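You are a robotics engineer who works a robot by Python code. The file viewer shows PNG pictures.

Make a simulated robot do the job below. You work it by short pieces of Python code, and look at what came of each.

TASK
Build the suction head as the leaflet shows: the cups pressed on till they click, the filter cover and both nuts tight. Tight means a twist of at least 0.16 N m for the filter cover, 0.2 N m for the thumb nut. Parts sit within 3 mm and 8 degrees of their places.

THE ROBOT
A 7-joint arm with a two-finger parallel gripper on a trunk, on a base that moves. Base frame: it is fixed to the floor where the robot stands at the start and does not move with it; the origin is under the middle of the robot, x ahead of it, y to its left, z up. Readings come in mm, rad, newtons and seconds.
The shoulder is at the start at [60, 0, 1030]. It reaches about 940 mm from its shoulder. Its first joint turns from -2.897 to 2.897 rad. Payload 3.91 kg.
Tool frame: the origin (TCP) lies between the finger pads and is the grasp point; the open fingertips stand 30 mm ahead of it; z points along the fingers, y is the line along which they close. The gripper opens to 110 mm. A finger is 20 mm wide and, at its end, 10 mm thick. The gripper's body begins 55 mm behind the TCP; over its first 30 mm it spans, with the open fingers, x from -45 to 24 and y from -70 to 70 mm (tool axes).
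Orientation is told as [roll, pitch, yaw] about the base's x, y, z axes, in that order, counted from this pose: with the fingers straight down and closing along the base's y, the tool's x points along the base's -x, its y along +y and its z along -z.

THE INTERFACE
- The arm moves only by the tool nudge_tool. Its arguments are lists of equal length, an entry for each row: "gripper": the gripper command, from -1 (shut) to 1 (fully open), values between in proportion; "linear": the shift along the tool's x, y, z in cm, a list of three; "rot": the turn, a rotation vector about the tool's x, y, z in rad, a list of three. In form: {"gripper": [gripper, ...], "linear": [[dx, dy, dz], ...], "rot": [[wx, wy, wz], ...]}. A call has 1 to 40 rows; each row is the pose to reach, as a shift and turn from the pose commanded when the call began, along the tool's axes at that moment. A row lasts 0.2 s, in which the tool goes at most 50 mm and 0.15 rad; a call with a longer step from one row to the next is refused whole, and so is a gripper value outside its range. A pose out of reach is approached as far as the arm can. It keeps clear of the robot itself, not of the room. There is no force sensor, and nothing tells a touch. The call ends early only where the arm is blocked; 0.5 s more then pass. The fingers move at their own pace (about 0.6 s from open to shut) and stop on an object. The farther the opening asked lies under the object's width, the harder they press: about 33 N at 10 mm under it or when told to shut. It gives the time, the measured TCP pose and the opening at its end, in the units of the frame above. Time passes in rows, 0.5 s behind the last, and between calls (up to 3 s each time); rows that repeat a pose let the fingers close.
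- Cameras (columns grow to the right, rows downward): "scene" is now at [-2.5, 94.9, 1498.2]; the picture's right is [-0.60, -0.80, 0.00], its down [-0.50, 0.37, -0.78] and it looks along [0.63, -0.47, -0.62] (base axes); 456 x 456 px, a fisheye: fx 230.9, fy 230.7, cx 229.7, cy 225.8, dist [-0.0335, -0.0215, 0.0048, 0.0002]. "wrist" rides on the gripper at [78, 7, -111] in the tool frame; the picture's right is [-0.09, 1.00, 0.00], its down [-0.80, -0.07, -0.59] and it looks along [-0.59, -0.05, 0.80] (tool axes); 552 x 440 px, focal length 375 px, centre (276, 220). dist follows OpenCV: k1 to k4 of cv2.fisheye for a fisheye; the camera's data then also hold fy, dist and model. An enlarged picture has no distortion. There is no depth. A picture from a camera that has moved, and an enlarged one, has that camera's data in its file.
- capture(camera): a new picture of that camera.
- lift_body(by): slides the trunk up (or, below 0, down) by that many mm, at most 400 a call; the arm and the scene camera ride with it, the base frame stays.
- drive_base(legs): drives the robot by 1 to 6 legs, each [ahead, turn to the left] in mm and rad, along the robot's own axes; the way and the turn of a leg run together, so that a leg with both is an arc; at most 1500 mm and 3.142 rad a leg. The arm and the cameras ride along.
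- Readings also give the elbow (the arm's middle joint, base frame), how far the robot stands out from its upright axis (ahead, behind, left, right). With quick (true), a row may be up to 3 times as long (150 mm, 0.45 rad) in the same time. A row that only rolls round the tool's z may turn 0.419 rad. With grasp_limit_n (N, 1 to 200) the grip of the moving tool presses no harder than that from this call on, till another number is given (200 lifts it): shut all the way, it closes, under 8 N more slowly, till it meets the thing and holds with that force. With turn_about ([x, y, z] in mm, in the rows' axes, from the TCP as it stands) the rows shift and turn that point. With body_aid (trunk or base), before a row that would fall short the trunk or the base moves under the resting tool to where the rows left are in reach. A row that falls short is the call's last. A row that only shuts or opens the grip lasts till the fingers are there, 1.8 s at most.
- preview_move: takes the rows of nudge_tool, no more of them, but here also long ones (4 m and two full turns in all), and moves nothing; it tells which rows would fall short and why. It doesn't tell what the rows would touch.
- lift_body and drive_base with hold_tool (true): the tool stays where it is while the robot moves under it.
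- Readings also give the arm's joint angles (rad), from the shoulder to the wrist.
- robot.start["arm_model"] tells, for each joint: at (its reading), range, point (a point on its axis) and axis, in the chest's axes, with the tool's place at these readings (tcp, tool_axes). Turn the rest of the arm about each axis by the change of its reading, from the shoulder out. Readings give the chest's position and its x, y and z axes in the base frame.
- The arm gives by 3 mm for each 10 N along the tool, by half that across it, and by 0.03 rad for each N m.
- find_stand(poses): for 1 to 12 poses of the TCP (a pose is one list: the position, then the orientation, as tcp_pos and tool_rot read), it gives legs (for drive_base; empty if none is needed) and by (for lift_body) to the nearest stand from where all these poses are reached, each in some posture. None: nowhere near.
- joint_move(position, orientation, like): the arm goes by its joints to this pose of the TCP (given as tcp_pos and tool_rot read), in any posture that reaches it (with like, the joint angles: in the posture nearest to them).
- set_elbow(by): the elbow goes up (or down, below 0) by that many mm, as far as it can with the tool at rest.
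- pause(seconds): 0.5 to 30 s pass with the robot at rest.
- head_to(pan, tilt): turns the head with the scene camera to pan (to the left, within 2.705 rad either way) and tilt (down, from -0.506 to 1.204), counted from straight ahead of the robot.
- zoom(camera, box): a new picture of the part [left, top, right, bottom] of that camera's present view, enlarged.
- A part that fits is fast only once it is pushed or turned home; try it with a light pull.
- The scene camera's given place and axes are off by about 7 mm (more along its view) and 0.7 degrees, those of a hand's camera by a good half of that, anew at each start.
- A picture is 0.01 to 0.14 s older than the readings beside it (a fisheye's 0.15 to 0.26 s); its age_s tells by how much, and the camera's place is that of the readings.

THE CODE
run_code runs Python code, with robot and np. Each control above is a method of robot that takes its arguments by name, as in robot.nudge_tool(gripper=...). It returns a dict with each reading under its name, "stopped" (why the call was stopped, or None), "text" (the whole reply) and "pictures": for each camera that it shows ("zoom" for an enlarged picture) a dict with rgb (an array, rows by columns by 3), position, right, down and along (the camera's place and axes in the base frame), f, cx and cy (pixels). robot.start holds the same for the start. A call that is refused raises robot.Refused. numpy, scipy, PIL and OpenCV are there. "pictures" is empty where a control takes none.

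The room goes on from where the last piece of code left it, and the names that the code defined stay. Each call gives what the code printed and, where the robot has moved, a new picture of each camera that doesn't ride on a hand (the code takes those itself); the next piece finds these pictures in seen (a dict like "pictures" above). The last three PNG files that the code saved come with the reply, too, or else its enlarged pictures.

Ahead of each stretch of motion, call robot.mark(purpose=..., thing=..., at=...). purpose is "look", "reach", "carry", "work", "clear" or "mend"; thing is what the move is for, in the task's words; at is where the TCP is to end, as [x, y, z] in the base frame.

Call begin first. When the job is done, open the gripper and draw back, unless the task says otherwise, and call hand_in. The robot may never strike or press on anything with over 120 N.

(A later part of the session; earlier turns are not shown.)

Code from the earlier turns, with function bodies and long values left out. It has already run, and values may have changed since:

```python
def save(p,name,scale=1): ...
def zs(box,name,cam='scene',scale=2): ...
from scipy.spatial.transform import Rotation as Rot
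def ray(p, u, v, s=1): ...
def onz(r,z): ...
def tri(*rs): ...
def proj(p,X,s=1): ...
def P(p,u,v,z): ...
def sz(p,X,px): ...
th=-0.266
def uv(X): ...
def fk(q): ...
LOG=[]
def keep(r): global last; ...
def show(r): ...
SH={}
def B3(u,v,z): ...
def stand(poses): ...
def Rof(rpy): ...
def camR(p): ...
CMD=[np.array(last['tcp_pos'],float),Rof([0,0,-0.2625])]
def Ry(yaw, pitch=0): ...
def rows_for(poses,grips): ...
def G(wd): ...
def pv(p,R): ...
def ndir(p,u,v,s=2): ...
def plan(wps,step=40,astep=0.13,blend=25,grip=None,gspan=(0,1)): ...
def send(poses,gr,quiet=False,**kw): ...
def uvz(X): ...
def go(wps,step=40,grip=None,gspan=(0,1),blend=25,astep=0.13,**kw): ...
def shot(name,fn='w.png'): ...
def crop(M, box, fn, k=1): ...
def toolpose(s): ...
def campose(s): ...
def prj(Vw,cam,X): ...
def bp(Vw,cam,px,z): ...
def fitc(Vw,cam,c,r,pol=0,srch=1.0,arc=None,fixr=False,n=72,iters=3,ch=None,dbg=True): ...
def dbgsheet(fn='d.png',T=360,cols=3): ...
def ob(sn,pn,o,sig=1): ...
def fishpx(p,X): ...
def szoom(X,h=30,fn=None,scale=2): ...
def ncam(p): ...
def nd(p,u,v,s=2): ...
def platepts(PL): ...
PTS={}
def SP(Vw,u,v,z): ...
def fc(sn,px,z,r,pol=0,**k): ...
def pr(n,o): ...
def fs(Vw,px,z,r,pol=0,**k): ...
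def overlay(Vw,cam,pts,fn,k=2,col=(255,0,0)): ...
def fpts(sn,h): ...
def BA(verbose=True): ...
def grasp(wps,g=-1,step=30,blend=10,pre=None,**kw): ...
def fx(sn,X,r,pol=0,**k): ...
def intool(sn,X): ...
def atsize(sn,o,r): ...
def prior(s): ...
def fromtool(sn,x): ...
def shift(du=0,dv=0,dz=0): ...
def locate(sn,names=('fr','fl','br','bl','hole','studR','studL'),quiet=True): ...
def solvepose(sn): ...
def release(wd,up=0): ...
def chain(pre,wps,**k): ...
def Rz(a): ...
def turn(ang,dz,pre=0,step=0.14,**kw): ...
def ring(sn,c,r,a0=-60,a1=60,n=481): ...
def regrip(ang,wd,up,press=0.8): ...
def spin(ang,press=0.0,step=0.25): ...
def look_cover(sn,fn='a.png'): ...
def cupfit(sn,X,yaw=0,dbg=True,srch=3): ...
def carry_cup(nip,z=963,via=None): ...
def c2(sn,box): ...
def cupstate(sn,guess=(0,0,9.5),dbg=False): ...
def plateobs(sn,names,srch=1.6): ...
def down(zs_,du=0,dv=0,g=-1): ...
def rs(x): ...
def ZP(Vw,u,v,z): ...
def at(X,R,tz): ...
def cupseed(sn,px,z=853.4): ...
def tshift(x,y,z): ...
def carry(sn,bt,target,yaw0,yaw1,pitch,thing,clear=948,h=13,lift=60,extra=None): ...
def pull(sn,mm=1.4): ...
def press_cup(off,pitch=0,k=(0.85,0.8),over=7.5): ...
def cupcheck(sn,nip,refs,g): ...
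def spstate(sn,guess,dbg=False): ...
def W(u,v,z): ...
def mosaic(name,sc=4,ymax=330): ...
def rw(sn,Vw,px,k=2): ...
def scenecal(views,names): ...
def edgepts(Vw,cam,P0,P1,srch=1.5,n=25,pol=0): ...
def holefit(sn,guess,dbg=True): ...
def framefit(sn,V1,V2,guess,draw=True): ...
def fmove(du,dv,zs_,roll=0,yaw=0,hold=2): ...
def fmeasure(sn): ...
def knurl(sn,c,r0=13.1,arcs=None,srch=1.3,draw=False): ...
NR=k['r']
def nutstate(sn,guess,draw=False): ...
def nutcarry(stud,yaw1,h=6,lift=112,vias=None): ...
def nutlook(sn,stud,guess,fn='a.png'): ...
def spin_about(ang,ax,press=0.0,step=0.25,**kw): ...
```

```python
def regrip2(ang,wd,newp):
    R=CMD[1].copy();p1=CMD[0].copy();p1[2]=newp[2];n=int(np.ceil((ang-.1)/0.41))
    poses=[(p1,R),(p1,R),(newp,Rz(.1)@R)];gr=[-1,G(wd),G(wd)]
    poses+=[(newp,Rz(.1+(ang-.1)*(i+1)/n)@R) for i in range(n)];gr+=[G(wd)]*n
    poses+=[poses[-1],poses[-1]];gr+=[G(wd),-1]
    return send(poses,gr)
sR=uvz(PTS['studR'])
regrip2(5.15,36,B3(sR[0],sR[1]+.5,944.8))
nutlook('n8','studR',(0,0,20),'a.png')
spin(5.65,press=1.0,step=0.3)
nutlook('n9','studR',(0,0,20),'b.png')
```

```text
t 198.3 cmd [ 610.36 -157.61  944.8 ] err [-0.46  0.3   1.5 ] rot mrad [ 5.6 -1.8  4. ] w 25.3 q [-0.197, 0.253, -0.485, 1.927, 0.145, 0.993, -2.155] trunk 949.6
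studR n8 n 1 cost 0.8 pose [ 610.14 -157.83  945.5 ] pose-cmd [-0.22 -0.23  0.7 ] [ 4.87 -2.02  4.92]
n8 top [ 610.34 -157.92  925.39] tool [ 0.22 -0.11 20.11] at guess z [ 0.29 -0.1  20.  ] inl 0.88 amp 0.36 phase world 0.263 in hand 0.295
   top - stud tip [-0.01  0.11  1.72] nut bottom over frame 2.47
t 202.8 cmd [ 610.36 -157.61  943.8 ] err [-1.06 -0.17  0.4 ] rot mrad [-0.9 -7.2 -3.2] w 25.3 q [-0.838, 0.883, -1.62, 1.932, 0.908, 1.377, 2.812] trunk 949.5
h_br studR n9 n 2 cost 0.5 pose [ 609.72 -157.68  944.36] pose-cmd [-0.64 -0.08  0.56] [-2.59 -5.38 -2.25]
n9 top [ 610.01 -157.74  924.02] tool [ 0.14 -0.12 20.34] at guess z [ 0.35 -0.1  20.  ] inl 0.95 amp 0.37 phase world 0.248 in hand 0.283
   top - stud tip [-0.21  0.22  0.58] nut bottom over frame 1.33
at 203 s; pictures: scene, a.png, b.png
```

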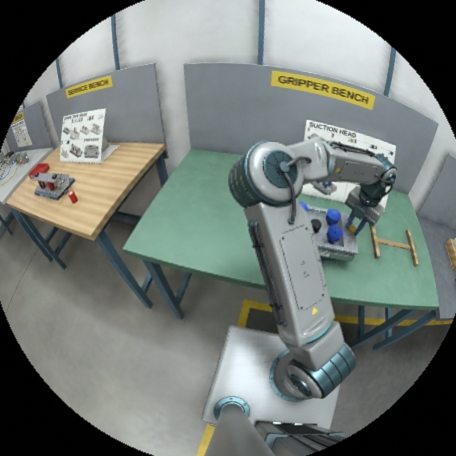

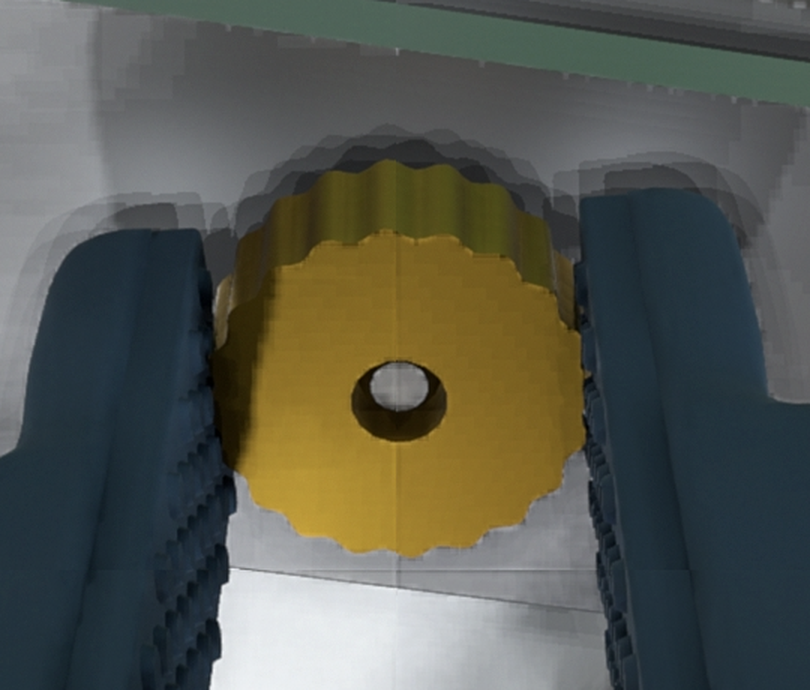

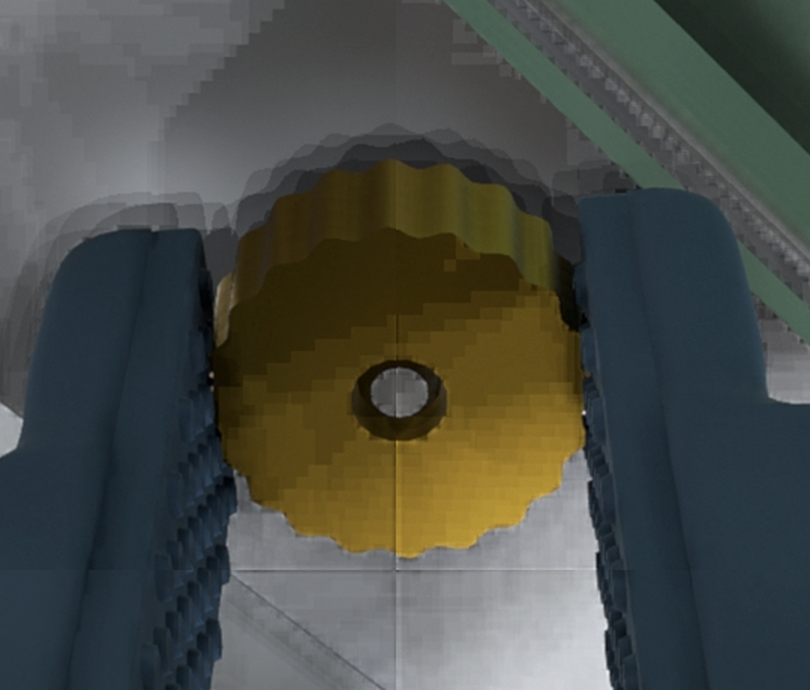

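```python
def yawnow(): return np.arctan2(-CMD[1][1,0],-CMD[1][0,0])-th
print(yawnow())
regrip(6.25,36,0.1)
nutlook('n10','studR',(0,0,20.1),'a.png')
spin(4.2,press=0.8,step=0.3)
nutlook('n11','studR',(0,0,20.1),'b.png')
```

```text
2.433185307179587
t 207.3 cmd [ 610.36 -157.61  943.9 ] err [-0.81 -0.31  0.8 ] rot mrad [-1.5  2.8 -1. ] w 25.3 q [-0.089, 0.244, -0.356, 1.925, 0.099, 0.993, -2.709] trunk 949.6
h_br studR n10 n 2 cost 2.0 pose [ 610.09 -157.85  944.86] pose-cmd [-0.27 -0.24  0.96] [-2.1   2.74  2.04]
n10 top [ 609.93 -157.67  923.97] tool [-0.23 -0.1  20.89] at guess z [ 0.27 -0.05 20.1 ] inl 0.79 amp 0.38 phase world 0.246 in hand 0.310
   top - stud tip [-0.09  0.07  0.98] nut bottom over frame 1.74
t 210.9 cmd [ 610.36 -157.61  943.1 ] err [-0.07 -0.01 -0.4 ] rot mrad [-2.2 -0.5 -2. ] w 25.3 q [-0.724, 0.471, -1.197, 1.927, 0.494, 1.087, 1.127] trunk 949.6
h_fr studR n11 n 2 cost 1.4 pose [ 610.36 -158.38  944.28] pose-cmd [ 0.   -0.77  1.18] [-1.09  0.18 -0.84]
n11 top [ 610.2  -158.52  923.47] tool [-0.15 -0.12 20.81] at guess z [ 0.3  -0.08 20.1 ] inl 0.95 amp 0.36 phase world 0.125 in hand 0.306
   top - stud tip [-0.01  0.01  0.41] nut bottom over frame 1.16
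at 211 s; pictures: scene, a.png, b.png
```

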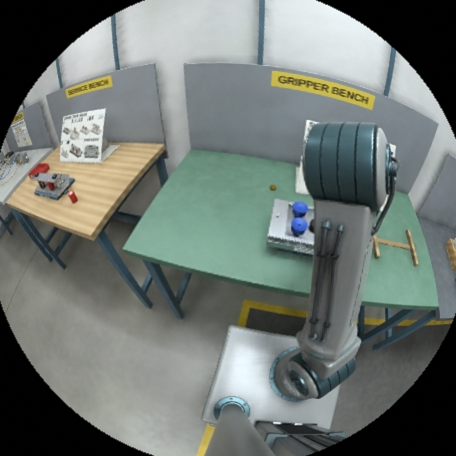

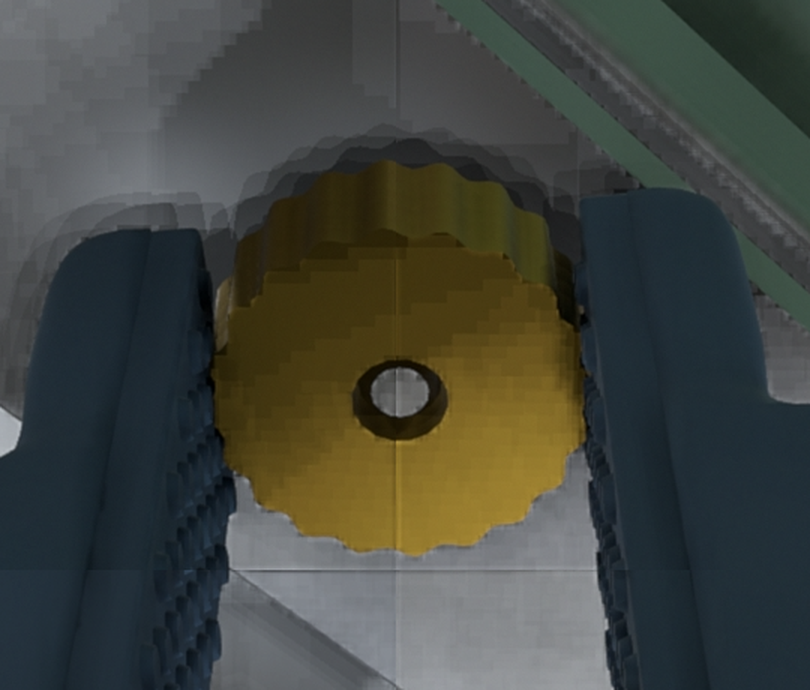

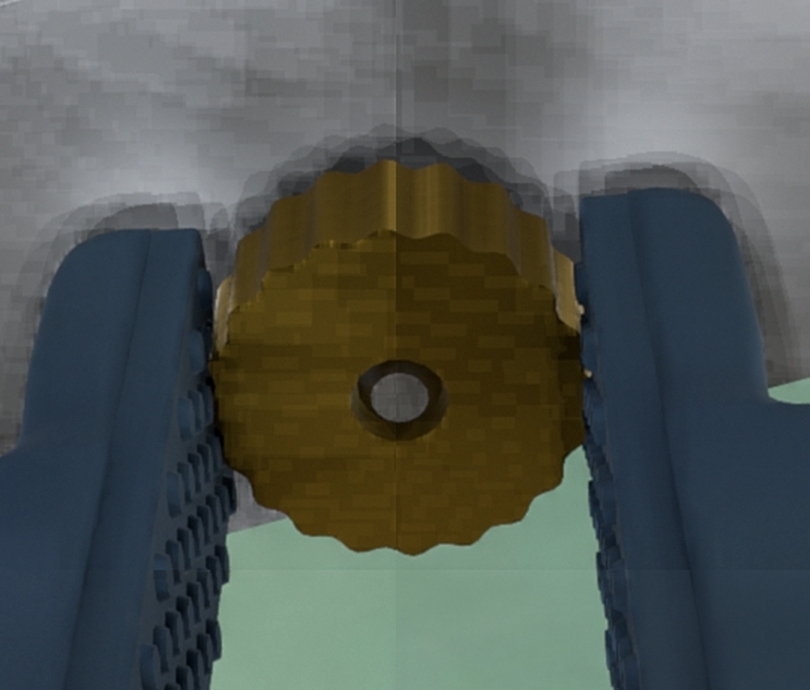

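```python
spin(2.05,press=0.2,step=0.26)
nutlook('n12','studR',(0,0,20.4),'b.png')
```

```text
t 213.2 cmd [ 610.36 -157.61  942.9 ] err [-0.27  0.35 -0.5 ] rot mrad [ 1.5 -1.3  1.8] w 25.3 q [-0.833, 0.885, -1.616, 1.929, 0.908, 1.381, 2.806] trunk 949.6
h_br studR n12 n 2 cost 0.9 pose [ 609.93 -157.88  943.76] pose-cmd [-0.43 -0.28  0.86] [ 0.48 -1.93  3.6 ]
n12 top [ 610.01 -157.77  923.07] tool [-0.04 -0.1  20.69] at guess z [ 0.14 -0.09 20.4 ] inl 0.96 amp 0.36 phase world 0.274 in hand 0.303
   top - stud tip [-0.22  0.21 -0.42] nut bottom over frame 0.33
at 213 s; pictures: scene, b.png
```

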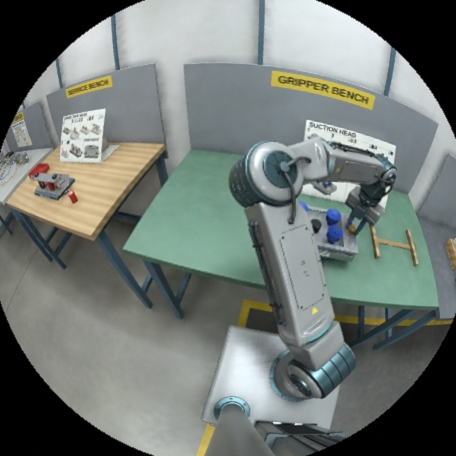

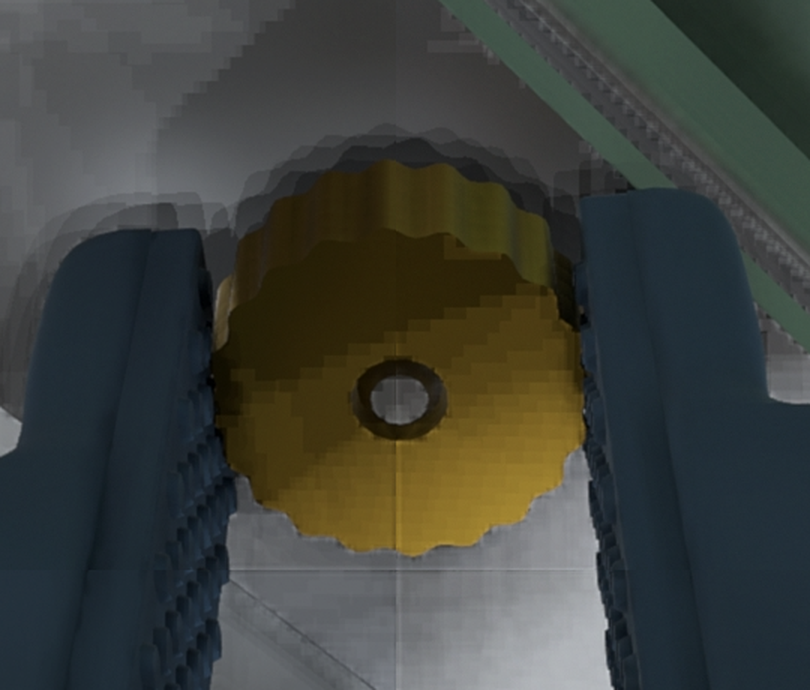

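```python
regrip(5.75,36,0.2)
nutlook('n13','studR',(0,0,20.5),'a.png')
spin(1.62,press=0.5,step=0.2)
nutlook('n14','studR',(0,0,20.5),'b.png')
```

```text
t 217.9 cmd [ 610.36 -157.61  943.1 ] err [-1.61  0.71  0.7 ] rot mrad [ 0.4 -4.1  3. ] w 25.3 q [-0.155, 0.246, -0.435, 1.934, 0.127, 0.983, -2.238] trunk 950.0
studR n13 n 1 cost 0.3 pose [ 609.88 -157.21  943.71] pose-cmd [-0.48  0.39  0.61] [ 0.03 -3.75  3.52]
n13 top [ 610.23 -157.58  922.98] tool [ 0.44 -0.13 20.73] at guess z [ 0.58 -0.12 20.5 ] inl 0.84 amp 0.36 phase world 0.271 in hand 0.204
   top - stud tip [-0.1   0.39 -0.57] nut bottom over frame 0.18
t 220.3 cmd [ 610.36 -157.61  942.6 ] err [ 0.74  0.84 -0.2 ] rot mrad [-1.2 -6.6 -0. ] w 25.3 q [-0.38, 0.286, -0.705, 1.932, 0.222, 0.991, -0.702] trunk 951.0
h_fr h_br studR n14 n 3 cost 3.0 pose [ 610.81 -157.79  943.81] pose-cmd [ 0.45 -0.18  1.21] [-2.22 -6.53  2.16]
n14 top [ 610.51 -158.1   923.24] tool [ 0.49 -0.14 20.56] at guess z [ 0.54 -0.13 20.5 ] inl 0.99 amp 0.36 phase world 0.215 in hand 0.199
   top - stud tip [ 0.1  -0.   -0.47] nut bottom over frame 0.28
at 220 s; pictures: scene, a.png, b.png
```

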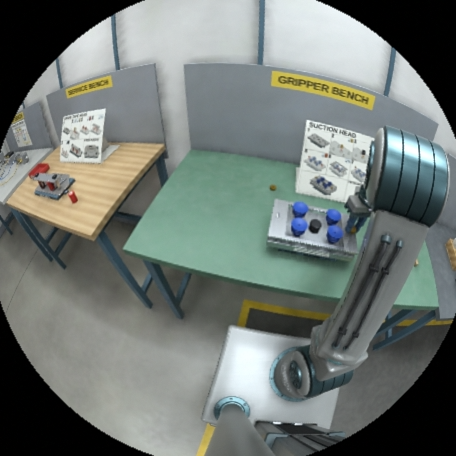

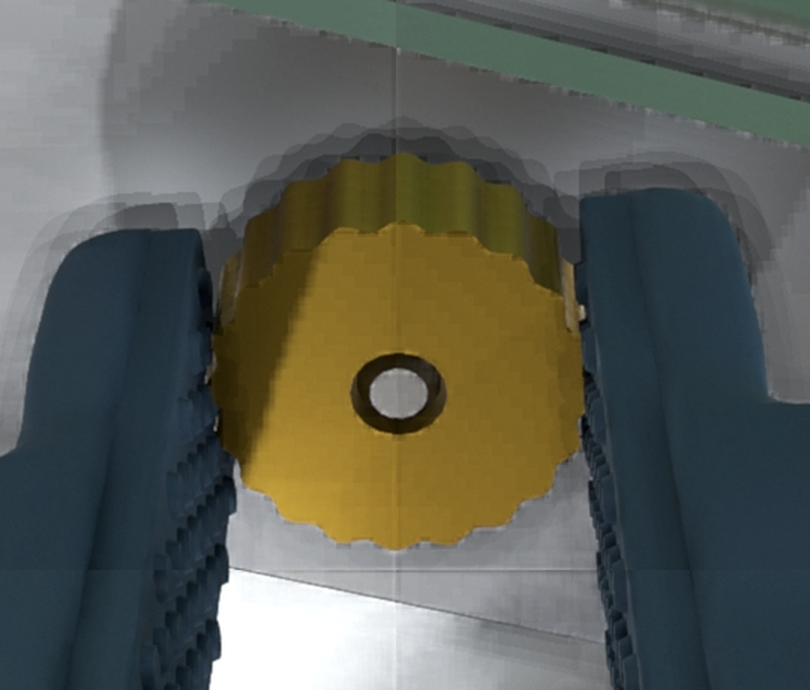

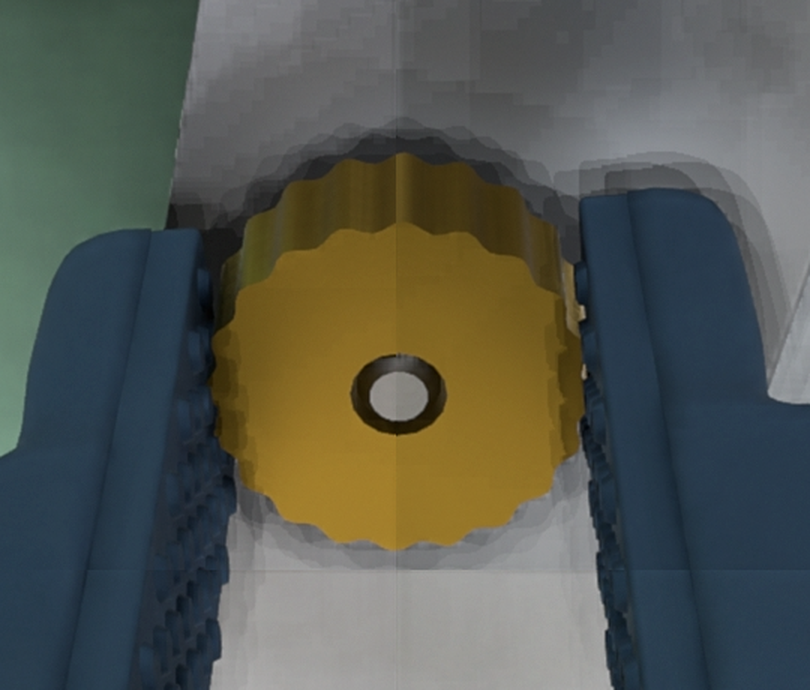

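```python
spin(1.3,press=0.2,step=0.22)
nutlook('n15','studR',(0.5,-.1,20.5),'b.png')
```

```text
t 222.1 cmd [ 610.36 -157.61  942.4 ] err [ 1.03 -1.37  0.6 ] rot mrad [-4.3 -2.6 -6. ] w 25.3 q [-0.606, 0.372, -1.005, 1.929, 0.363, 1.031, 0.471] trunk 949.1
h_br studR n15 n 2 cost 3.2 pose [ 610.75 -158.66  943.33] pose-cmd [ 0.39 -1.06  0.93] [-3.67 -3.08 -2.65]
n15 top [ 610.5  -158.4   922.77] tool [ 0.45 -0.1  20.57] at guess z [ 0.49 -0.09 20.5 ] inl 0.96 amp 0.36 phase world 0.158 in hand 0.190
   top - stud tip [ 0.12 -0.26 -0.94] nut bottom over frame -0.19
at 222 s; pictures: scene, b.png
```

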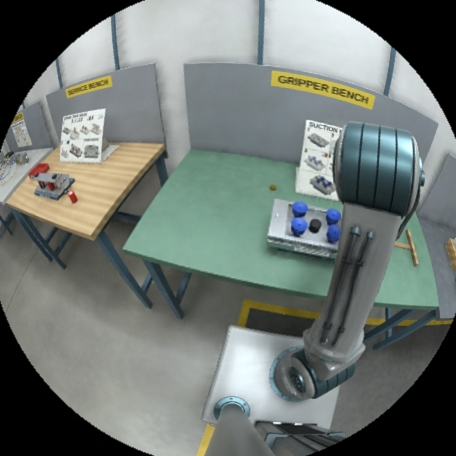

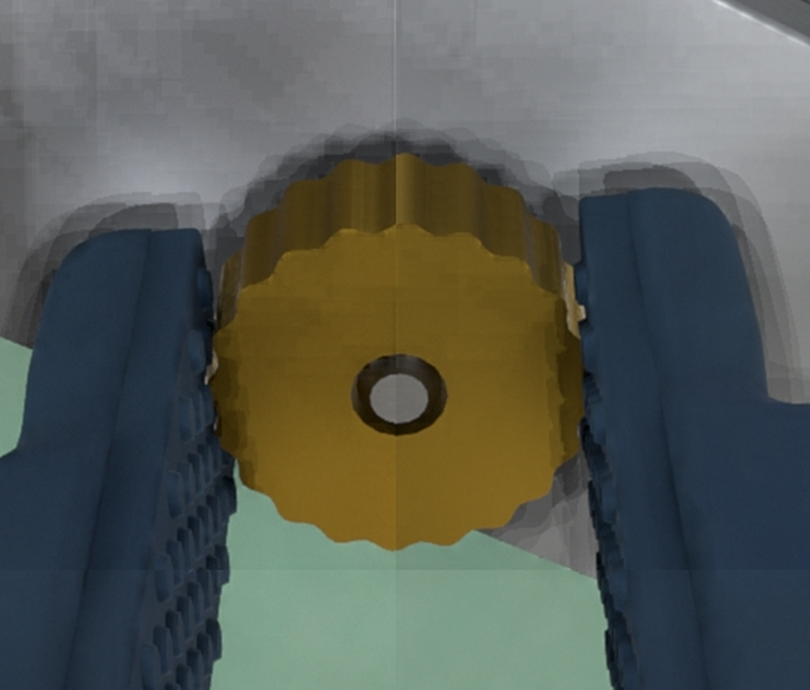

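```python
def proud(sn):
    k=SH[sn]['nut'][2];c=k['c'];cm=campose(SH[sn]);o=fx(sn,c+[0,0,.5],2,-1,srch=1.0,dbg=False)
    h=c-cm[0];e=h[:2]/np.linalg.norm(h[:2]);sl=np.linalg.norm(h[:2])/-h[2]
    return round(float(0.5+((o['c']-c)[:2]@e)/sl),2)
spin(1.4,press=0.2,step=0.22)
nutlook('n16','studR',(0.5,-.1,20.5),'b.png')
print([(k,proud(k)) for k in ['n9','n10','n11','n12','n13','n14','n15','n16']])
```

```text
t 224.1 cmd [ 610.36 -157.61  942.2 ] err [ 0.28 -0.12  0.3 ] rot mrad [-4.2  0.3 -6. ] w 25.3 q [-0.791, 0.578, -1.34, 1.93, 0.618, 1.145, 1.637] trunk 949.9
h_fr studR n16 n 2 cost 8.9 pose [ 609.87 -158.58  943.32] pose-cmd [-0.49 -0.97  1.12] [-2.6   0.99 -1.08]
n16 top [ 610.01 -158.36  922.54] tool [ 0.3  -0.09 20.78] at guess z [ 0.48 -0.08 20.5 ] inl 0.78 amp 0.38 phase world 0.011 in hand 0.184
   top - stud tip [-0.2  -0.15 -0.95] nut bottom over frame -0.2
[('n9', -1.07), ('n10', -1.1), ('n11', -0.38), ('n12', -0.03), ('n13', -0.06), ('n14', 0.24), ('n15', 0.44), ('n16', 0.65)]
at 224 s; pictures: scene, b.png
```

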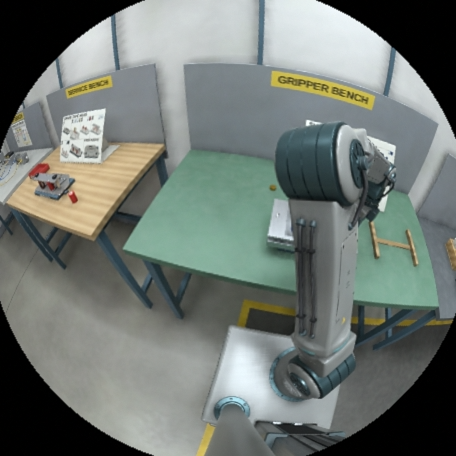

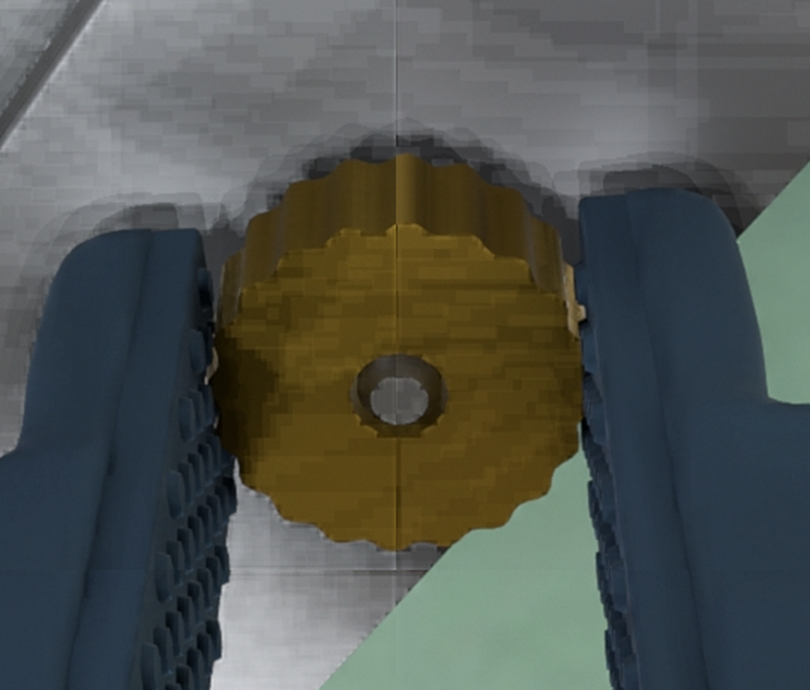

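```python
spin(1.4,press=0.2,step=0.24)
nutlook('n17','studR',(0.5,-.1,20.5),'a.png');print(proud('n17'))
if abs(SH['n17']['nut'][2]['rel']-0.18)<0.02:
    regrip(5.9,36,0.5)
    nutlook('n18','studR',(0.3,-.1,20.5),'a.png');print(proud('n18'))
    spin(1.45,press=0.5,step=0.2)
    nutlook('n19','studR',(0.3,-.1,20.5),'b.png');print(proud('n19'))
```

```text
t 225.8 cmd [ 610.36 -157.61  942.  ] err [-0.07 -0.01  0.1 ] rot mrad [-0.8  0.6 -0.2] w 25.1 q [-0.836, 0.871, -1.606, 1.93, 0.894, 1.367, 2.789] trunk 949.1
h_br studR n17 n 2 cost 4.1 pose [ 609.62 -157.56  942.82] pose-cmd [-0.74  0.04  0.82] [-0.54  0.16  3.49]
n17 top [ 609.99 -157.76  922.18] tool [ 0.41 -0.09 20.64] at guess z [ 0.5  -0.08 20.5 ] inl 0.93 amp 0.36 phase world 0.182 in hand 0.180
   top - stud tip [-0.3   0.29 -1.45] nut bottom over frame -0.7
0.87
t 230.3 cmd [ 610.36 -157.61  942.5 ] err [ 0.45 -0.38 -0.5 ] rot mrad [ 2.7 -0.8  2. ] w 24.9 q [-0.117, 0.248, -0.389, 1.929, 0.113, 0.986, -2.403] trunk 949.5
h_br studR n18 n 2 cost 0.2 pose [ 610.13 -157.87  942.72] pose-cmd [-0.23 -0.26  0.22] [2.2  0.09 2.52]
n18 top [ 610.16 -157.62  922.09] tool [-0.17 -0.12 20.63] at guess z [-0.09 -0.12 20.5 ] inl 0.88 amp 0.35 phase world 0.178 in hand 0.247
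   top - stud tip [-0.17  0.42 -1.55] nut bottom over frame -0.8
0.86
t 232.5 cmd [ 610.36 -157.61  942.  ] err [-1.38  0.26  1.  ] rot mrad [ 2. -1. -1.] w 24.9 q [-0.326, 0.278, -0.639, 1.93, 0.197, 0.995, -1.026] trunk 949.1
h_fr covtop studR n19 n 3 cost 1.6 pose [ 610.32 -158.    942.89] pose-cmd [-0.04 -0.4   0.89] [ 1.05 -1.36  0.5 ]
n19 top [ 610.44 -158.06  922.48] tool [-0.02 -0.11 20.41] at guess z [-0.08 -0.12 20.5 ] inl 0.98 amp 0.36 phase world 0.297 in hand 0.247
   top - stud tip [ 0.13  0.07 -1.39] nut bottom over frame -0.64
1.12
at 232 s; pictures: scene, a.png, b.png
```

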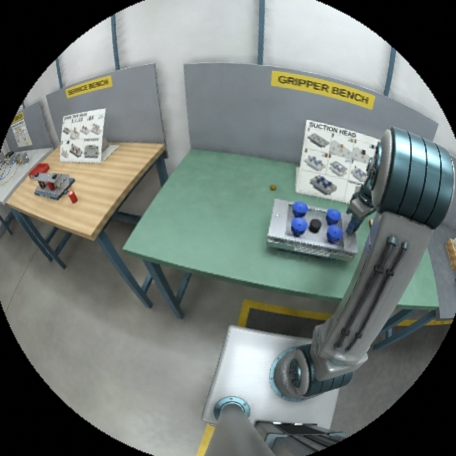

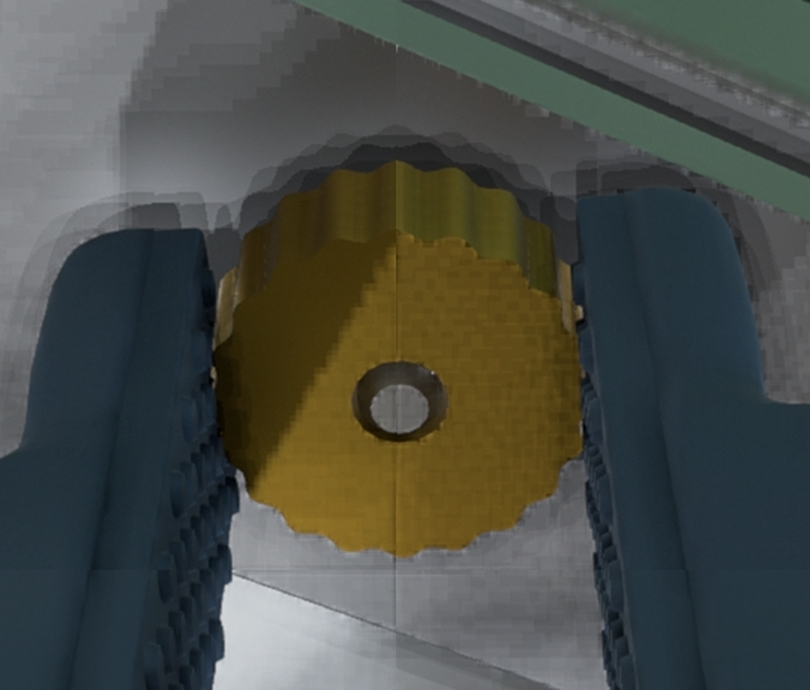

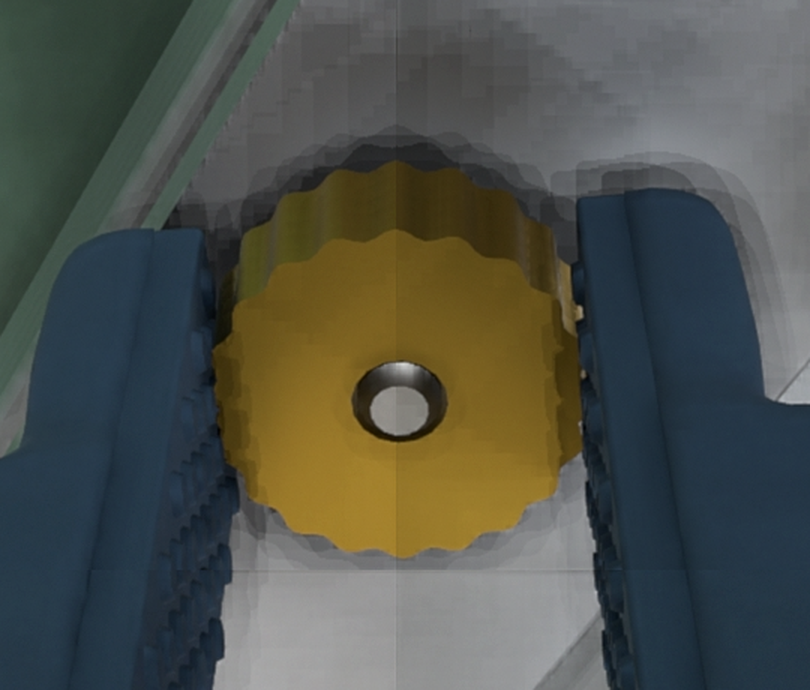

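```python
import inspect
print(uvz(CMD[0]), yawnow())
print({k:np.round(v,1) for k,v in PTS.items()})
```

```text
[ 610.36 -157.61  942.  ] 0.6300000000000011
{'hole': array([ 579.4, -195.3,  884. ]), 'sock': array([ 579.4, -195.3,  893.8]), 'studL': array([611.5, -77.7, 923.8]), 'studR': array([ 547.3, -313. ,  923.8]), 'fr': array([ 530. , -239.9,  901.9]), 'fl': array([ 559.4, -131.9,  901.9]), 'br': array([ 599.4, -258.8,  901.9]), 'bl': array([ 628.8, -150.8,  901.9]), 'nutB': array([ 844.2, -107.9,  834.7]), 'filt': array([932.7, -23.2, 845.3]), 'cupL': array([928.5,  64.9, 859.5]), 'covb': array([ 920.4, -122.8,  820.1]), 'filtb': array([933.4, -23.4, 820.7]), 'cupF': array([560.7,  80.1, 859.3]), 'covtop': array([ 579.4, -195.3,  915.2]), 'spB': array([1015.5, -178.7,  837. ]), 'cupR': array([ 731.7, -679.2,  859.3]), 'cup4': array([ 650.6, -773.1,  859.3]), 'spF': array([ 468. , -154.6,  835.3]), 'cup_bl': array([ 628.7, -150.8,  931.9]), 'cup_br': array([ 599.3, -258.8,  931.9]), 'cup_fr': array([ 529.8, -239.9,  932. ]), 'h_bl': array([ 628.7, -150.8,  926. ]), 'h_br': array([ 599.3, -258.8,  925.9]), 'h_fr': array([ 529.8, -239.9,  926. ]), 'h_fl': array([ 559.3, -132. ,  925.9]), 'baseL': array([611.5, -77.7, 883.8]), 'baseR': array([ 547.3, -313. ,  883.8]), 'cup_fl': array([ 559.3, -132. ,  931.8]), 'nutF': array([ 402.7, -310.8,  834.4])}
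at 232 s; pictures: none, as the robot has not moved
```

```python
for l in LOG[-14:]:
    print(l[0],uvz(l[1]),uvz(l[3]),np.round(l[4],4),l[5])
print(last['joint angles'])
for k in SH:
    if 'nut' in SH[k]:
        n=SH[k]['nut'];print(k,np.round(n[1],2),'ph %.3f rel %.3f'%(n[2]['ph'],n[2]['rel']))
```

```text
186.9 [ 609.65 -156.58  952.29] [ 609.53 -155.95  952.8 ] [0.   0.   2.18] 24.9
188.0 [ 609.3  -156.88  945.29] [ 608.97 -156.94  946.1 ] [0.   0.   2.18] 24.9
198.3 [ 610.36 -157.61  944.8 ] [ 609.9 -157.3  946.3] [-0.   -0.01  1.54] 25.3
202.8 [ 610.36 -157.61  943.8 ] [ 609.31 -157.78  944.2 ] [-0.    0.01  2.16] 25.3
207.3 [ 610.36 -157.61  943.9 ] [ 609.55 -157.92  944.7 ] [ 0.   -0.    2.13] 25.3
210.9 [ 610.36 -157.61  943.1 ] [ 610.3  -157.61  942.7 ] [ 0.   -0.   -2.07] 25.3
213.2 [ 610.36 -157.61  942.9 ] [ 610.09 -157.25  942.4 ] [-0.    0.    2.17] 25.3
217.9 [ 610.36 -157.61  943.1 ] [ 608.75 -156.89  943.8 ] [-0.    0.    1.64] 25.3
220.3 [ 610.36 -157.61  942.6 ] [ 611.1  -156.77  942.4 ] [-0.   -0.01  0.01] 25.3
222.1 [ 610.36 -157.61  942.4 ] [ 611.39 -158.97  943.  ] [ 0.   -0.01 -1.29] 25.3
224.1 [ 610.36 -157.61  942.2 ] [ 610.64 -157.73  942.5 ] [ 0.   -0.   -2.69] 25.3
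225.8 [ 610.36 -157.61  942.  ] [ 610.3  -157.61  942.1 ] [0.  0.  2.2] 25.1
230.3 [ 610.36 -157.61  942.5 ] [ 610.81 -157.99  942.  ] [-0.   -0.    1.82] 24.9
232.5 [ 610.36 -157.61  942.  ] [ 608.98 -157.35  943.  ] [ 0.   -0.    0.36] 24.9
[-0.326, 0.278, -0.639, 1.93, 0.197, 0.995, -1.026]
n2 [ 1.24 -0.06 19.31] ph 0.205 rel 0.155
n3 [ 0.89 -0.09 19.87] ph 0.135 rel 0.154
n4 [ 0.96 -0.08 19.75] ph 0.136 rel 0.154
n5 [ 0.92 -0.11 20.21] ph 0.111 rel 0.129
n6 [ 1.04 -0.1  19.89] ph 0.140 rel 0.122
n7 [ 0.98 -0.09 20.  ] ph 0.269 rel 0.115
n8 [ 0.22 -0.11 20.11] ph 0.263 rel 0.295
n9 [ 0.14 -0.12 20.34] ph 0.248 rel 0.283
n10 [-0.23 -0.1  20.89] ph 0.246 rel 0.310
n11 [-0.15 -0.12 20.81] ph 0.125 rel 0.306
n12 [-0.04 -0.1  20.69] ph 0.274 rel 0.303
n13 [ 0.44 -0.13 20.73] ph 0.271 rel 0.204
n14 [ 0.49 -0.14 20.56] ph 0.215 rel 0.199
n15 [ 0.45 -0.1  20.57] ph 0.158 rel 0.190
n16 [ 0.3  -0.09 20.78] ph 0.011 rel 0.184
n17 [ 0.41 -0.09 20.64] ph 0.182 rel 0.180
n18 [-0.17 -0.12 20.63] ph 0.178 rel 0.247
n19 [-0.02 -0.11 20.41] ph 0.297 rel 0.247
at 232 s; pictures: none, as the robot has not moved
```

```python
robot.mark(purpose='work',thing='thumb nut',at=list(CMD[0]))
r=spin(1.2,0.2,0.25)
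nutlook('n20','studR',(0,-.1,20.5));print(proud('n20'),yawnow())
```

```text
t 234.0 cmd [ 610.36 -157.61  941.8 ] err [-1.72  0.37  1.2 ] rot mrad [-5.8  0.1  9. ] w 24.9 q [-0.532, 0.337, -0.901, 1.93, 0.305, 1.016, 0.061] trunk 949.2
h_br studR n20 n 2 cost 1.8 pose [ 610.19 -157.8   942.75] pose-cmd [-0.17 -0.2   0.95] [-4.86 -0.22 10.47]
n20 top [ 610.52 -158.22  922.26] tool [-0.44 -0.1  20.49] at guess z [-0.45 -0.1  20.5 ] inl 0.94 amp 0.35 phase world 0.295 in hand 0.178
   top - stud tip [ 0.16 -0.12 -1.53] nut bottom over frame -0.78
1.17 -0.5699999999999991
at 234 s; pictures: scene, a.png
```

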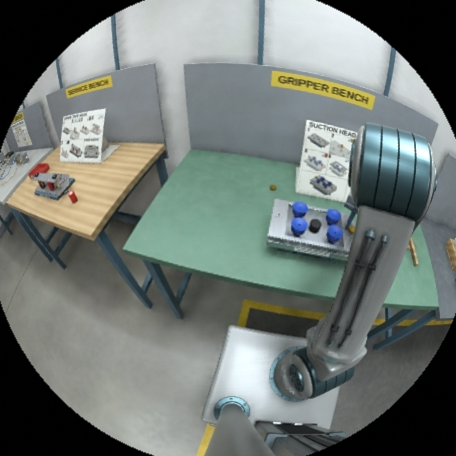

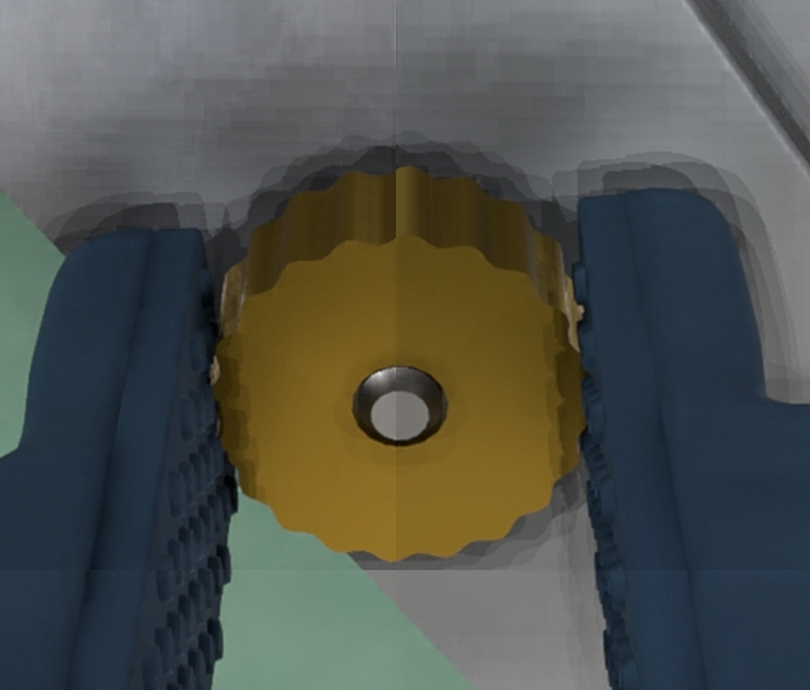

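```python
r=spin(0.2,0.0,0.1)
nutlook('n21','studR',(0,-.1,20.5));print(proud('n21'),yawnow(), r['tool_rot'])
```

```text
t 234.8 cmd [ 610.36 -157.61  941.8 ] err [-1.75  0.47  1.2 ] rot mrad [-5.7 -0.1  5. ] w 25.7 q [-0.56, 0.351, -0.939, 1.93, 0.326, 1.023, 0.244] trunk 949.3
h_br studR n21 n 2 cost 1.4 pose [ 610.2  -157.75  942.71] pose-cmd [-0.16 -0.14  0.91] [-4.19  0.61  7.79]
n21 top [ 610.52 -158.29  922.2 ] tool [-0.55 -0.11 20.51] at guess z [-0.54 -0.11 20.5 ] inl 0.94 amp 0.36 phase world 0.291 in hand 0.062
   top - stud tip [ 0.15 -0.18 -1.57] nut bottom over frame -0.82
1.18 -0.7699999999999991 [-0.004, -0.004, -1.031]
at 235 s; pictures: scene, a.png
```

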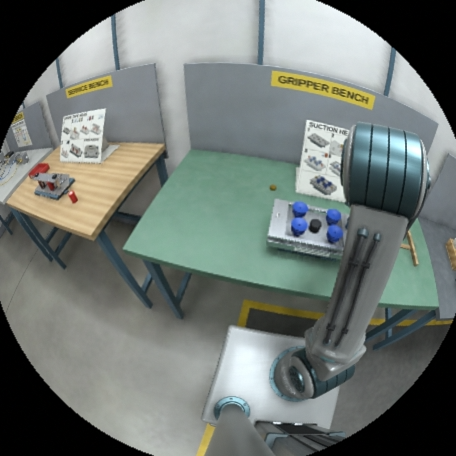

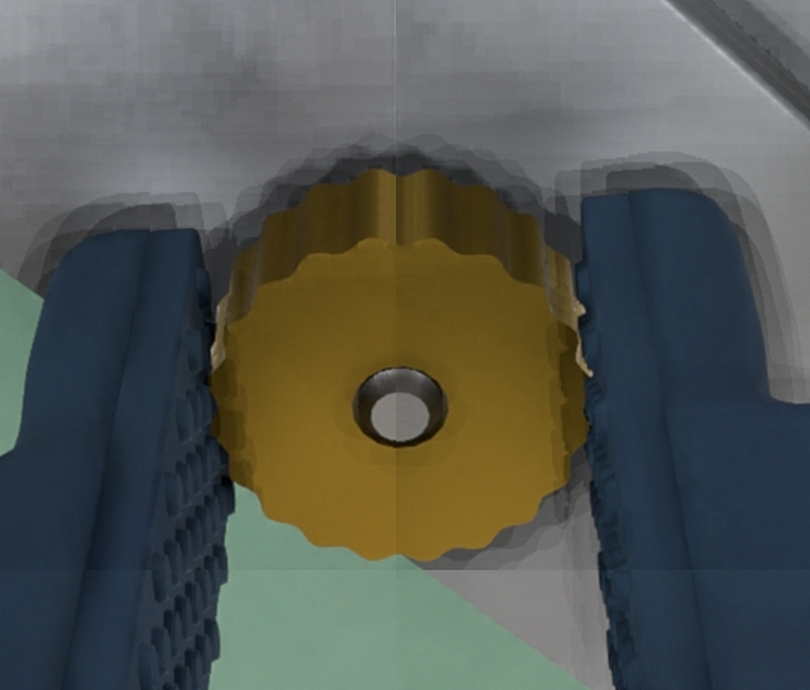

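```python
for l in LOG[-16:]:
    er=Rot.from_matrix(Rof(l[4])@l[2].T).as_rotvec()
    print(l[0],np.round(uvz(er)*1000,1),np.round(uvz(l[3]-l[1]),2),l[5])
print(last['text'])
```

```text
186.9 [-2.  -0.9 -3. ] [-0.11  0.62  0.51] 24.9
188.0 [-2.6 -3.1 -3. ] [-0.33 -0.06  0.81] 24.9
198.3 [ 5.6 -1.8  4. ] [-0.46  0.3   1.5 ] 25.3
202.8 [-0.9 -7.2 -3.2] [-1.06 -0.17  0.4 ] 25.3
207.3 [-1.5  2.8 -1. ] [-0.81 -0.31  0.8 ] 25.3
210.9 [-2.2 -0.5 -2. ] [-0.07 -0.01 -0.4 ] 25.3
213.2 [ 1.5 -1.3  1.8] [-0.27  0.35 -0.5 ] 25.3
217.9 [ 0.4 -4.1  3. ] [-1.61  0.71  0.7 ] 25.3
220.3 [-1.2 -6.6 -0. ] [ 0.74  0.84 -0.2 ] 25.3
222.1 [-4.3 -2.6 -6. ] [ 1.03 -1.37  0.6 ] 25.3
224.1 [-4.2  0.3 -6. ] [ 0.28 -0.12  0.3 ] 25.3
225.8 [-0.8  0.6 -0.2] [-0.07 -0.01  0.1 ] 25.1
230.3 [ 2.7 -0.8  2. ] [ 0.45 -0.38 -0.5 ] 24.9
232.5 [ 2. -1. -1.] [-1.38  0.26  1.  ] 24.9
234.0 [-5.8  0.1  9. ] [-1.72  0.37  1.2 ] 24.9
234.8 [-5.7 -0.1  5. ] [-1.75  0.47  1.2 ] 25.7
time: 234.8
tcp_pos: [545.9, -311.6, 943.0]
tool_rot: [-0.004, -0.004, -1.031]
gripper_width: 25.7
joint angles: [-0.56, 0.351, -0.939, 1.93, 0.326, 1.023, 0.244]
elbow: [316.1, -94.8, 1297.9]
joints allow a turn about the tool's z of: [3.491, -3.491]
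trunk travel left (down, up): [-395.0, 215.0]
robot x, y, heading: [102.3, -95.4, -0.264]
stands out: [542.0, 252.0, 261.0, 258.0]
chest position: [102.4, -95.3, 949.3]
chest axes: [[0.966, -0.2585, 0.0], [0.2585, 0.966, 0.0], [0.0, 0.0, 1.0]]
head pan, tilt: [0.251, 0.852]
at 235 s; pictures: none, as the robot has not moved
```

```python
n=uvz(PTS['nutB'])
y0=last['tool_rot'][2]
robot.mark(purpose='clear',thing='thumb nut',at=list(shift(0,0,40)))
r=send(*release(48))
print('spring back',r['tool_rot'][2]-y0, r['tool_rot'])
b=uvz(CMD[0]);R0=CMD[1].copy();y=yawnow()
wps=[(B3(b[0],b[1],985),Ry(y*.9)),(B3(660,-70,995),Ry(y*.6)),(B3(790,90,965),Ry(y*.1)),(B3(n[0]-2,n[1]-2,915),Ry(0)),(B3(n[0],n[1],883),Ry(0))]
poses,gr=plan(wps,blend=20);poses+=[poses[-1]];gr+=[gr[-1]]
print(len(poses),robot.preview_move(**rows_for(poses,gr))['text'])
for p,R in poses: print(uvz(p))
POSES=(poses,gr)
```

```text
t 235.3 cmd [ 610.36 -157.61  941.8 ] err [-1.68  0.59  1.2 ] rot mrad [-5.   0.6 -2. ] w 47.6 q [-0.562, 0.351, -0.941, 1.93, 0.328, 1.023, 0.253] trunk 949.3
spring back -0.007000000000000117 [-0.004, -0.003, -1.038]
20 every row is in reach
[ 610.36 -157.61  945.28]
[ 610.36 -157.61  951.07]
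[ 610.36 -157.61  956.87]
[ 610.36 -157.61  962.66]
[ 610.36 -157.61  968.46]
[ 610.36 -157.61  974.26]
[ 610.36 -157.61  980.05]
[ 614.5  -150.31  985.45]
[ 632.62 -118.32  989.48]
[652.07 -84.06 993.34]
[674.58 -52.05 991.63]
[699.29 -21.65 985.93]
[723.99   8.76 980.23]
[748.69  39.16 974.53]
[773.4   69.57 968.83]
[798.74  94.12 956.09]
[825.27 107.88 930.35]
[841.78 116.76 898.7 ]
[842.9 117.8 883. ]
[842.9 117.8 883. ]
at 235 s; pictures: scene
```

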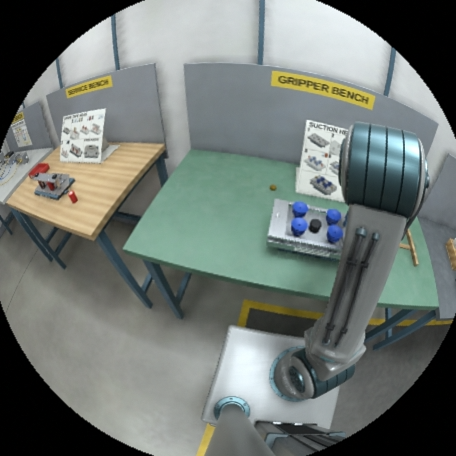

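```python
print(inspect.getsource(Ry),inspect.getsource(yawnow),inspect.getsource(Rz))
print(y, Rot.from_matrix(Ry(y).T@CMD[1]).as_rotvec())
for p,R in POSES[0][:9]: print(Rot.from_matrix(R@Ry(0).T).as_rotvec())
```

```text
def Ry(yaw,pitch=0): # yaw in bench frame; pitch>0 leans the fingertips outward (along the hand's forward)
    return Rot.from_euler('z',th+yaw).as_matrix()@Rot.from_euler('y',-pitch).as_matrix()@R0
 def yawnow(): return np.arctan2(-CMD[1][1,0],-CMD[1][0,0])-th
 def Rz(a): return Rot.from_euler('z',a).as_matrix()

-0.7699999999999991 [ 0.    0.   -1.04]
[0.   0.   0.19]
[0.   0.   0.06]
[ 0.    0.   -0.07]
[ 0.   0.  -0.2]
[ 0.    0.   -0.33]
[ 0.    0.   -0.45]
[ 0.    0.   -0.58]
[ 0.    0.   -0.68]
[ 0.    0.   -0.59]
at 235 s; pictures: none, as the robot has not moved
```

```python
R0=np.diag([-1.,1,-1])
print(Rot.from_matrix(Ry(yawnow()).T@CMD[1]).as_rotvec(), Rot.from_matrix(Rof(last['tool_rot']).T@CMD[1]).as_rotvec())
nb=uvz(PTS['nutB']);b_=uvz(CMD[0]);yy=yawnow()
wps=[(B3(b_[0],b_[1],990),Ry(yy*.95)),(B3(660,-70,997),Ry(yy*.6)),(B3(790,90,965),Ry(yy*.1)),(B3(nb[0]-2,nb[1]-2,915),Ry(0)),(B3(nb[0],nb[1],883),Ry(0))]
poses,gr=plan(wps,blend=20);poses+=[poses[-1]];gr+=[gr[-1]]
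t=robot.preview_move(**rows_for(poses,gr))['text'];print(len(poses),t)
for p_,R_ in poses: print(uvz(p_),np.round(Rot.from_matrix(R_@Ry(0).T).as_rotvec(),2))
```

```text
[ 0.  0. -0.] [-0.  0. -0.]
14 every row is in reach
[ 610.36 -157.61  965.09] [ 0.    0.   -0.75]
[ 617.44 -145.12  990.51] [ 0.    0.   -0.69]
[ 636.29 -111.85  993.66] [ 0.    0.   -0.59]
[655.56 -78.31 996.03] [ 0.    0.   -0.49]
[678.32 -47.45 992.49] [ 0.    0.   -0.41]
[702.51 -17.68 986.54] [ 0.    0.   -0.34]
[726.69  12.08 980.58] [ 0.    0.   -0.26]
[750.88  41.85 974.63] [ 0.    0.   -0.19]
[775.06  71.62 968.68] [ 0.    0.   -0.12]
[799.98  94.9  955.04] [ 0.    0.   -0.06]
[826.   108.25 929.64] [ 0.    0.   -0.02]
[841.84 116.79 898.41] [0. 0. 0.]
[842.9 117.8 883. ] [0. 0. 0.]
[842.9 117.8 883. ] [0. 0. 0.]
at 235 s; pictures: scene
```

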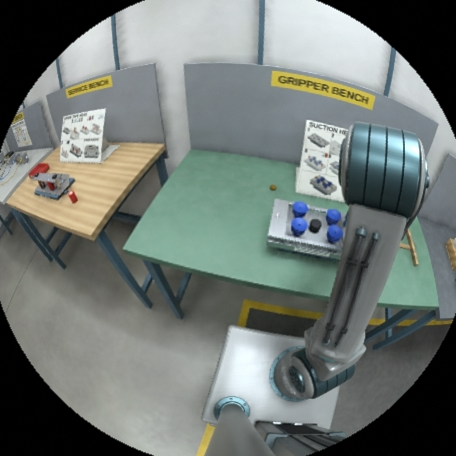

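```python
robot.mark(purpose='reach',thing='thumb nut',at=list(B3(nb[0],nb[1],854)))
r=send(poses,gr)
shot('m1',None);M=mosaic('m1')
o=fx('m1',PTS['nutB'],3.25,1,srch=2.5);print({k:(np.round(v,2) if k!='c' else uvz(v)) for k,v in o.items() if k in('c','r','inl','med')})
k=knurl('m1',o['c'],NR);print(uvz(k['c']),k['r'],NR,k['inl'],k['ph'],k['rel'],uvz(atsize('m1',k,NR)),intool('m1',k['c']),intool('m1',atsize('m1',k,NR)))
save(SH['m1']['pic'],'w.png',2)
```

```text
t 238.6 cmd [842.9 117.8 883. ] err [ 0.55  0.58 -0.2 ] rot mrad [-4. -3.  1.] w 47.6 q [-0.485, 1.023, -0.571, 0.841, 0.485, 1.379, 0.068] trunk 951.5
{'c': array([842.94, 117.69, 834.69]), 'r': np.float64(3.33), 'med': np.float64(0.02), 'inl': np.float64(1.0)}
[842.94 117.69 834.69] 13.056886805503467 13.122274832574526 1.0 0.036450634340536005 0.30114478351547463 [843.35 117.64 833.89] [ 1.07 -0.85 48.48] [ 0.66 -0.9  49.29]
at 239 s; pictures: scene, w.png
```

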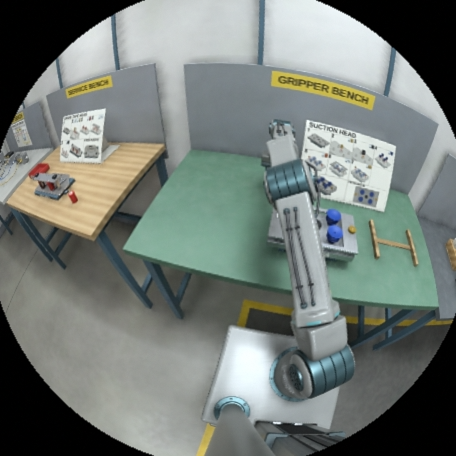

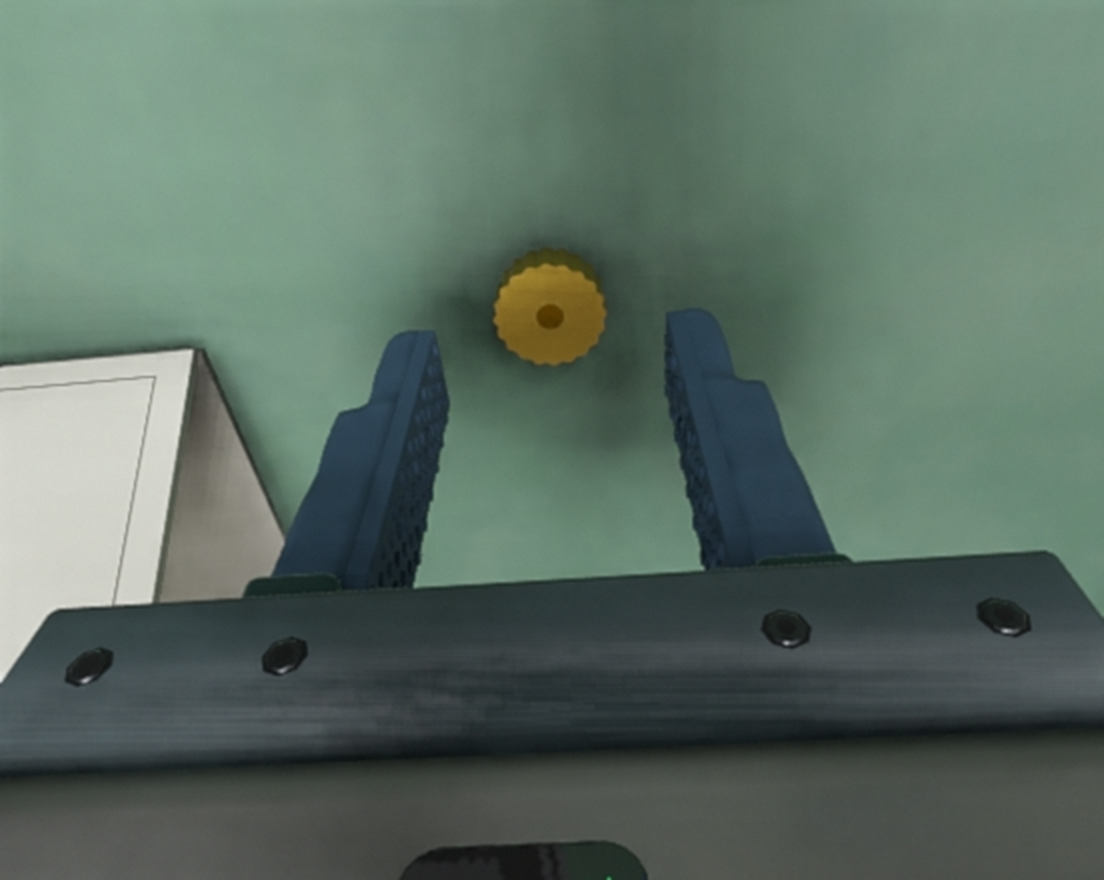

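```python
r=grasp([(tshift(0.7,-0.7,29.3),CMD[1].copy())],step=18,blend=5)
shot('m2',None);M=mosaic('m2');X,t=nutstate('m2',(0,0,19.5));NT=t
crop(M,[420,250,690,480],'a.png',1.5)
```

```text
t 240.1 cmd [842.2 117.1 853.7] err [-0.44  1.75  0.4 ] rot mrad [-4. -2.  1.] w 24.9 q [-0.494, 1.038, -0.557, 0.895, 0.487, 1.312, 0.056] trunk 951.5
m2 top [843.52 118.57 834.37] tool [-0.95 -0.11 19.93] at guess z [-0.68 -0.09 19.5 ] inl 0.96 amp 0.36 phase world 0.030 in hand 0.294
at 240 s; pictures: scene, a.png
```

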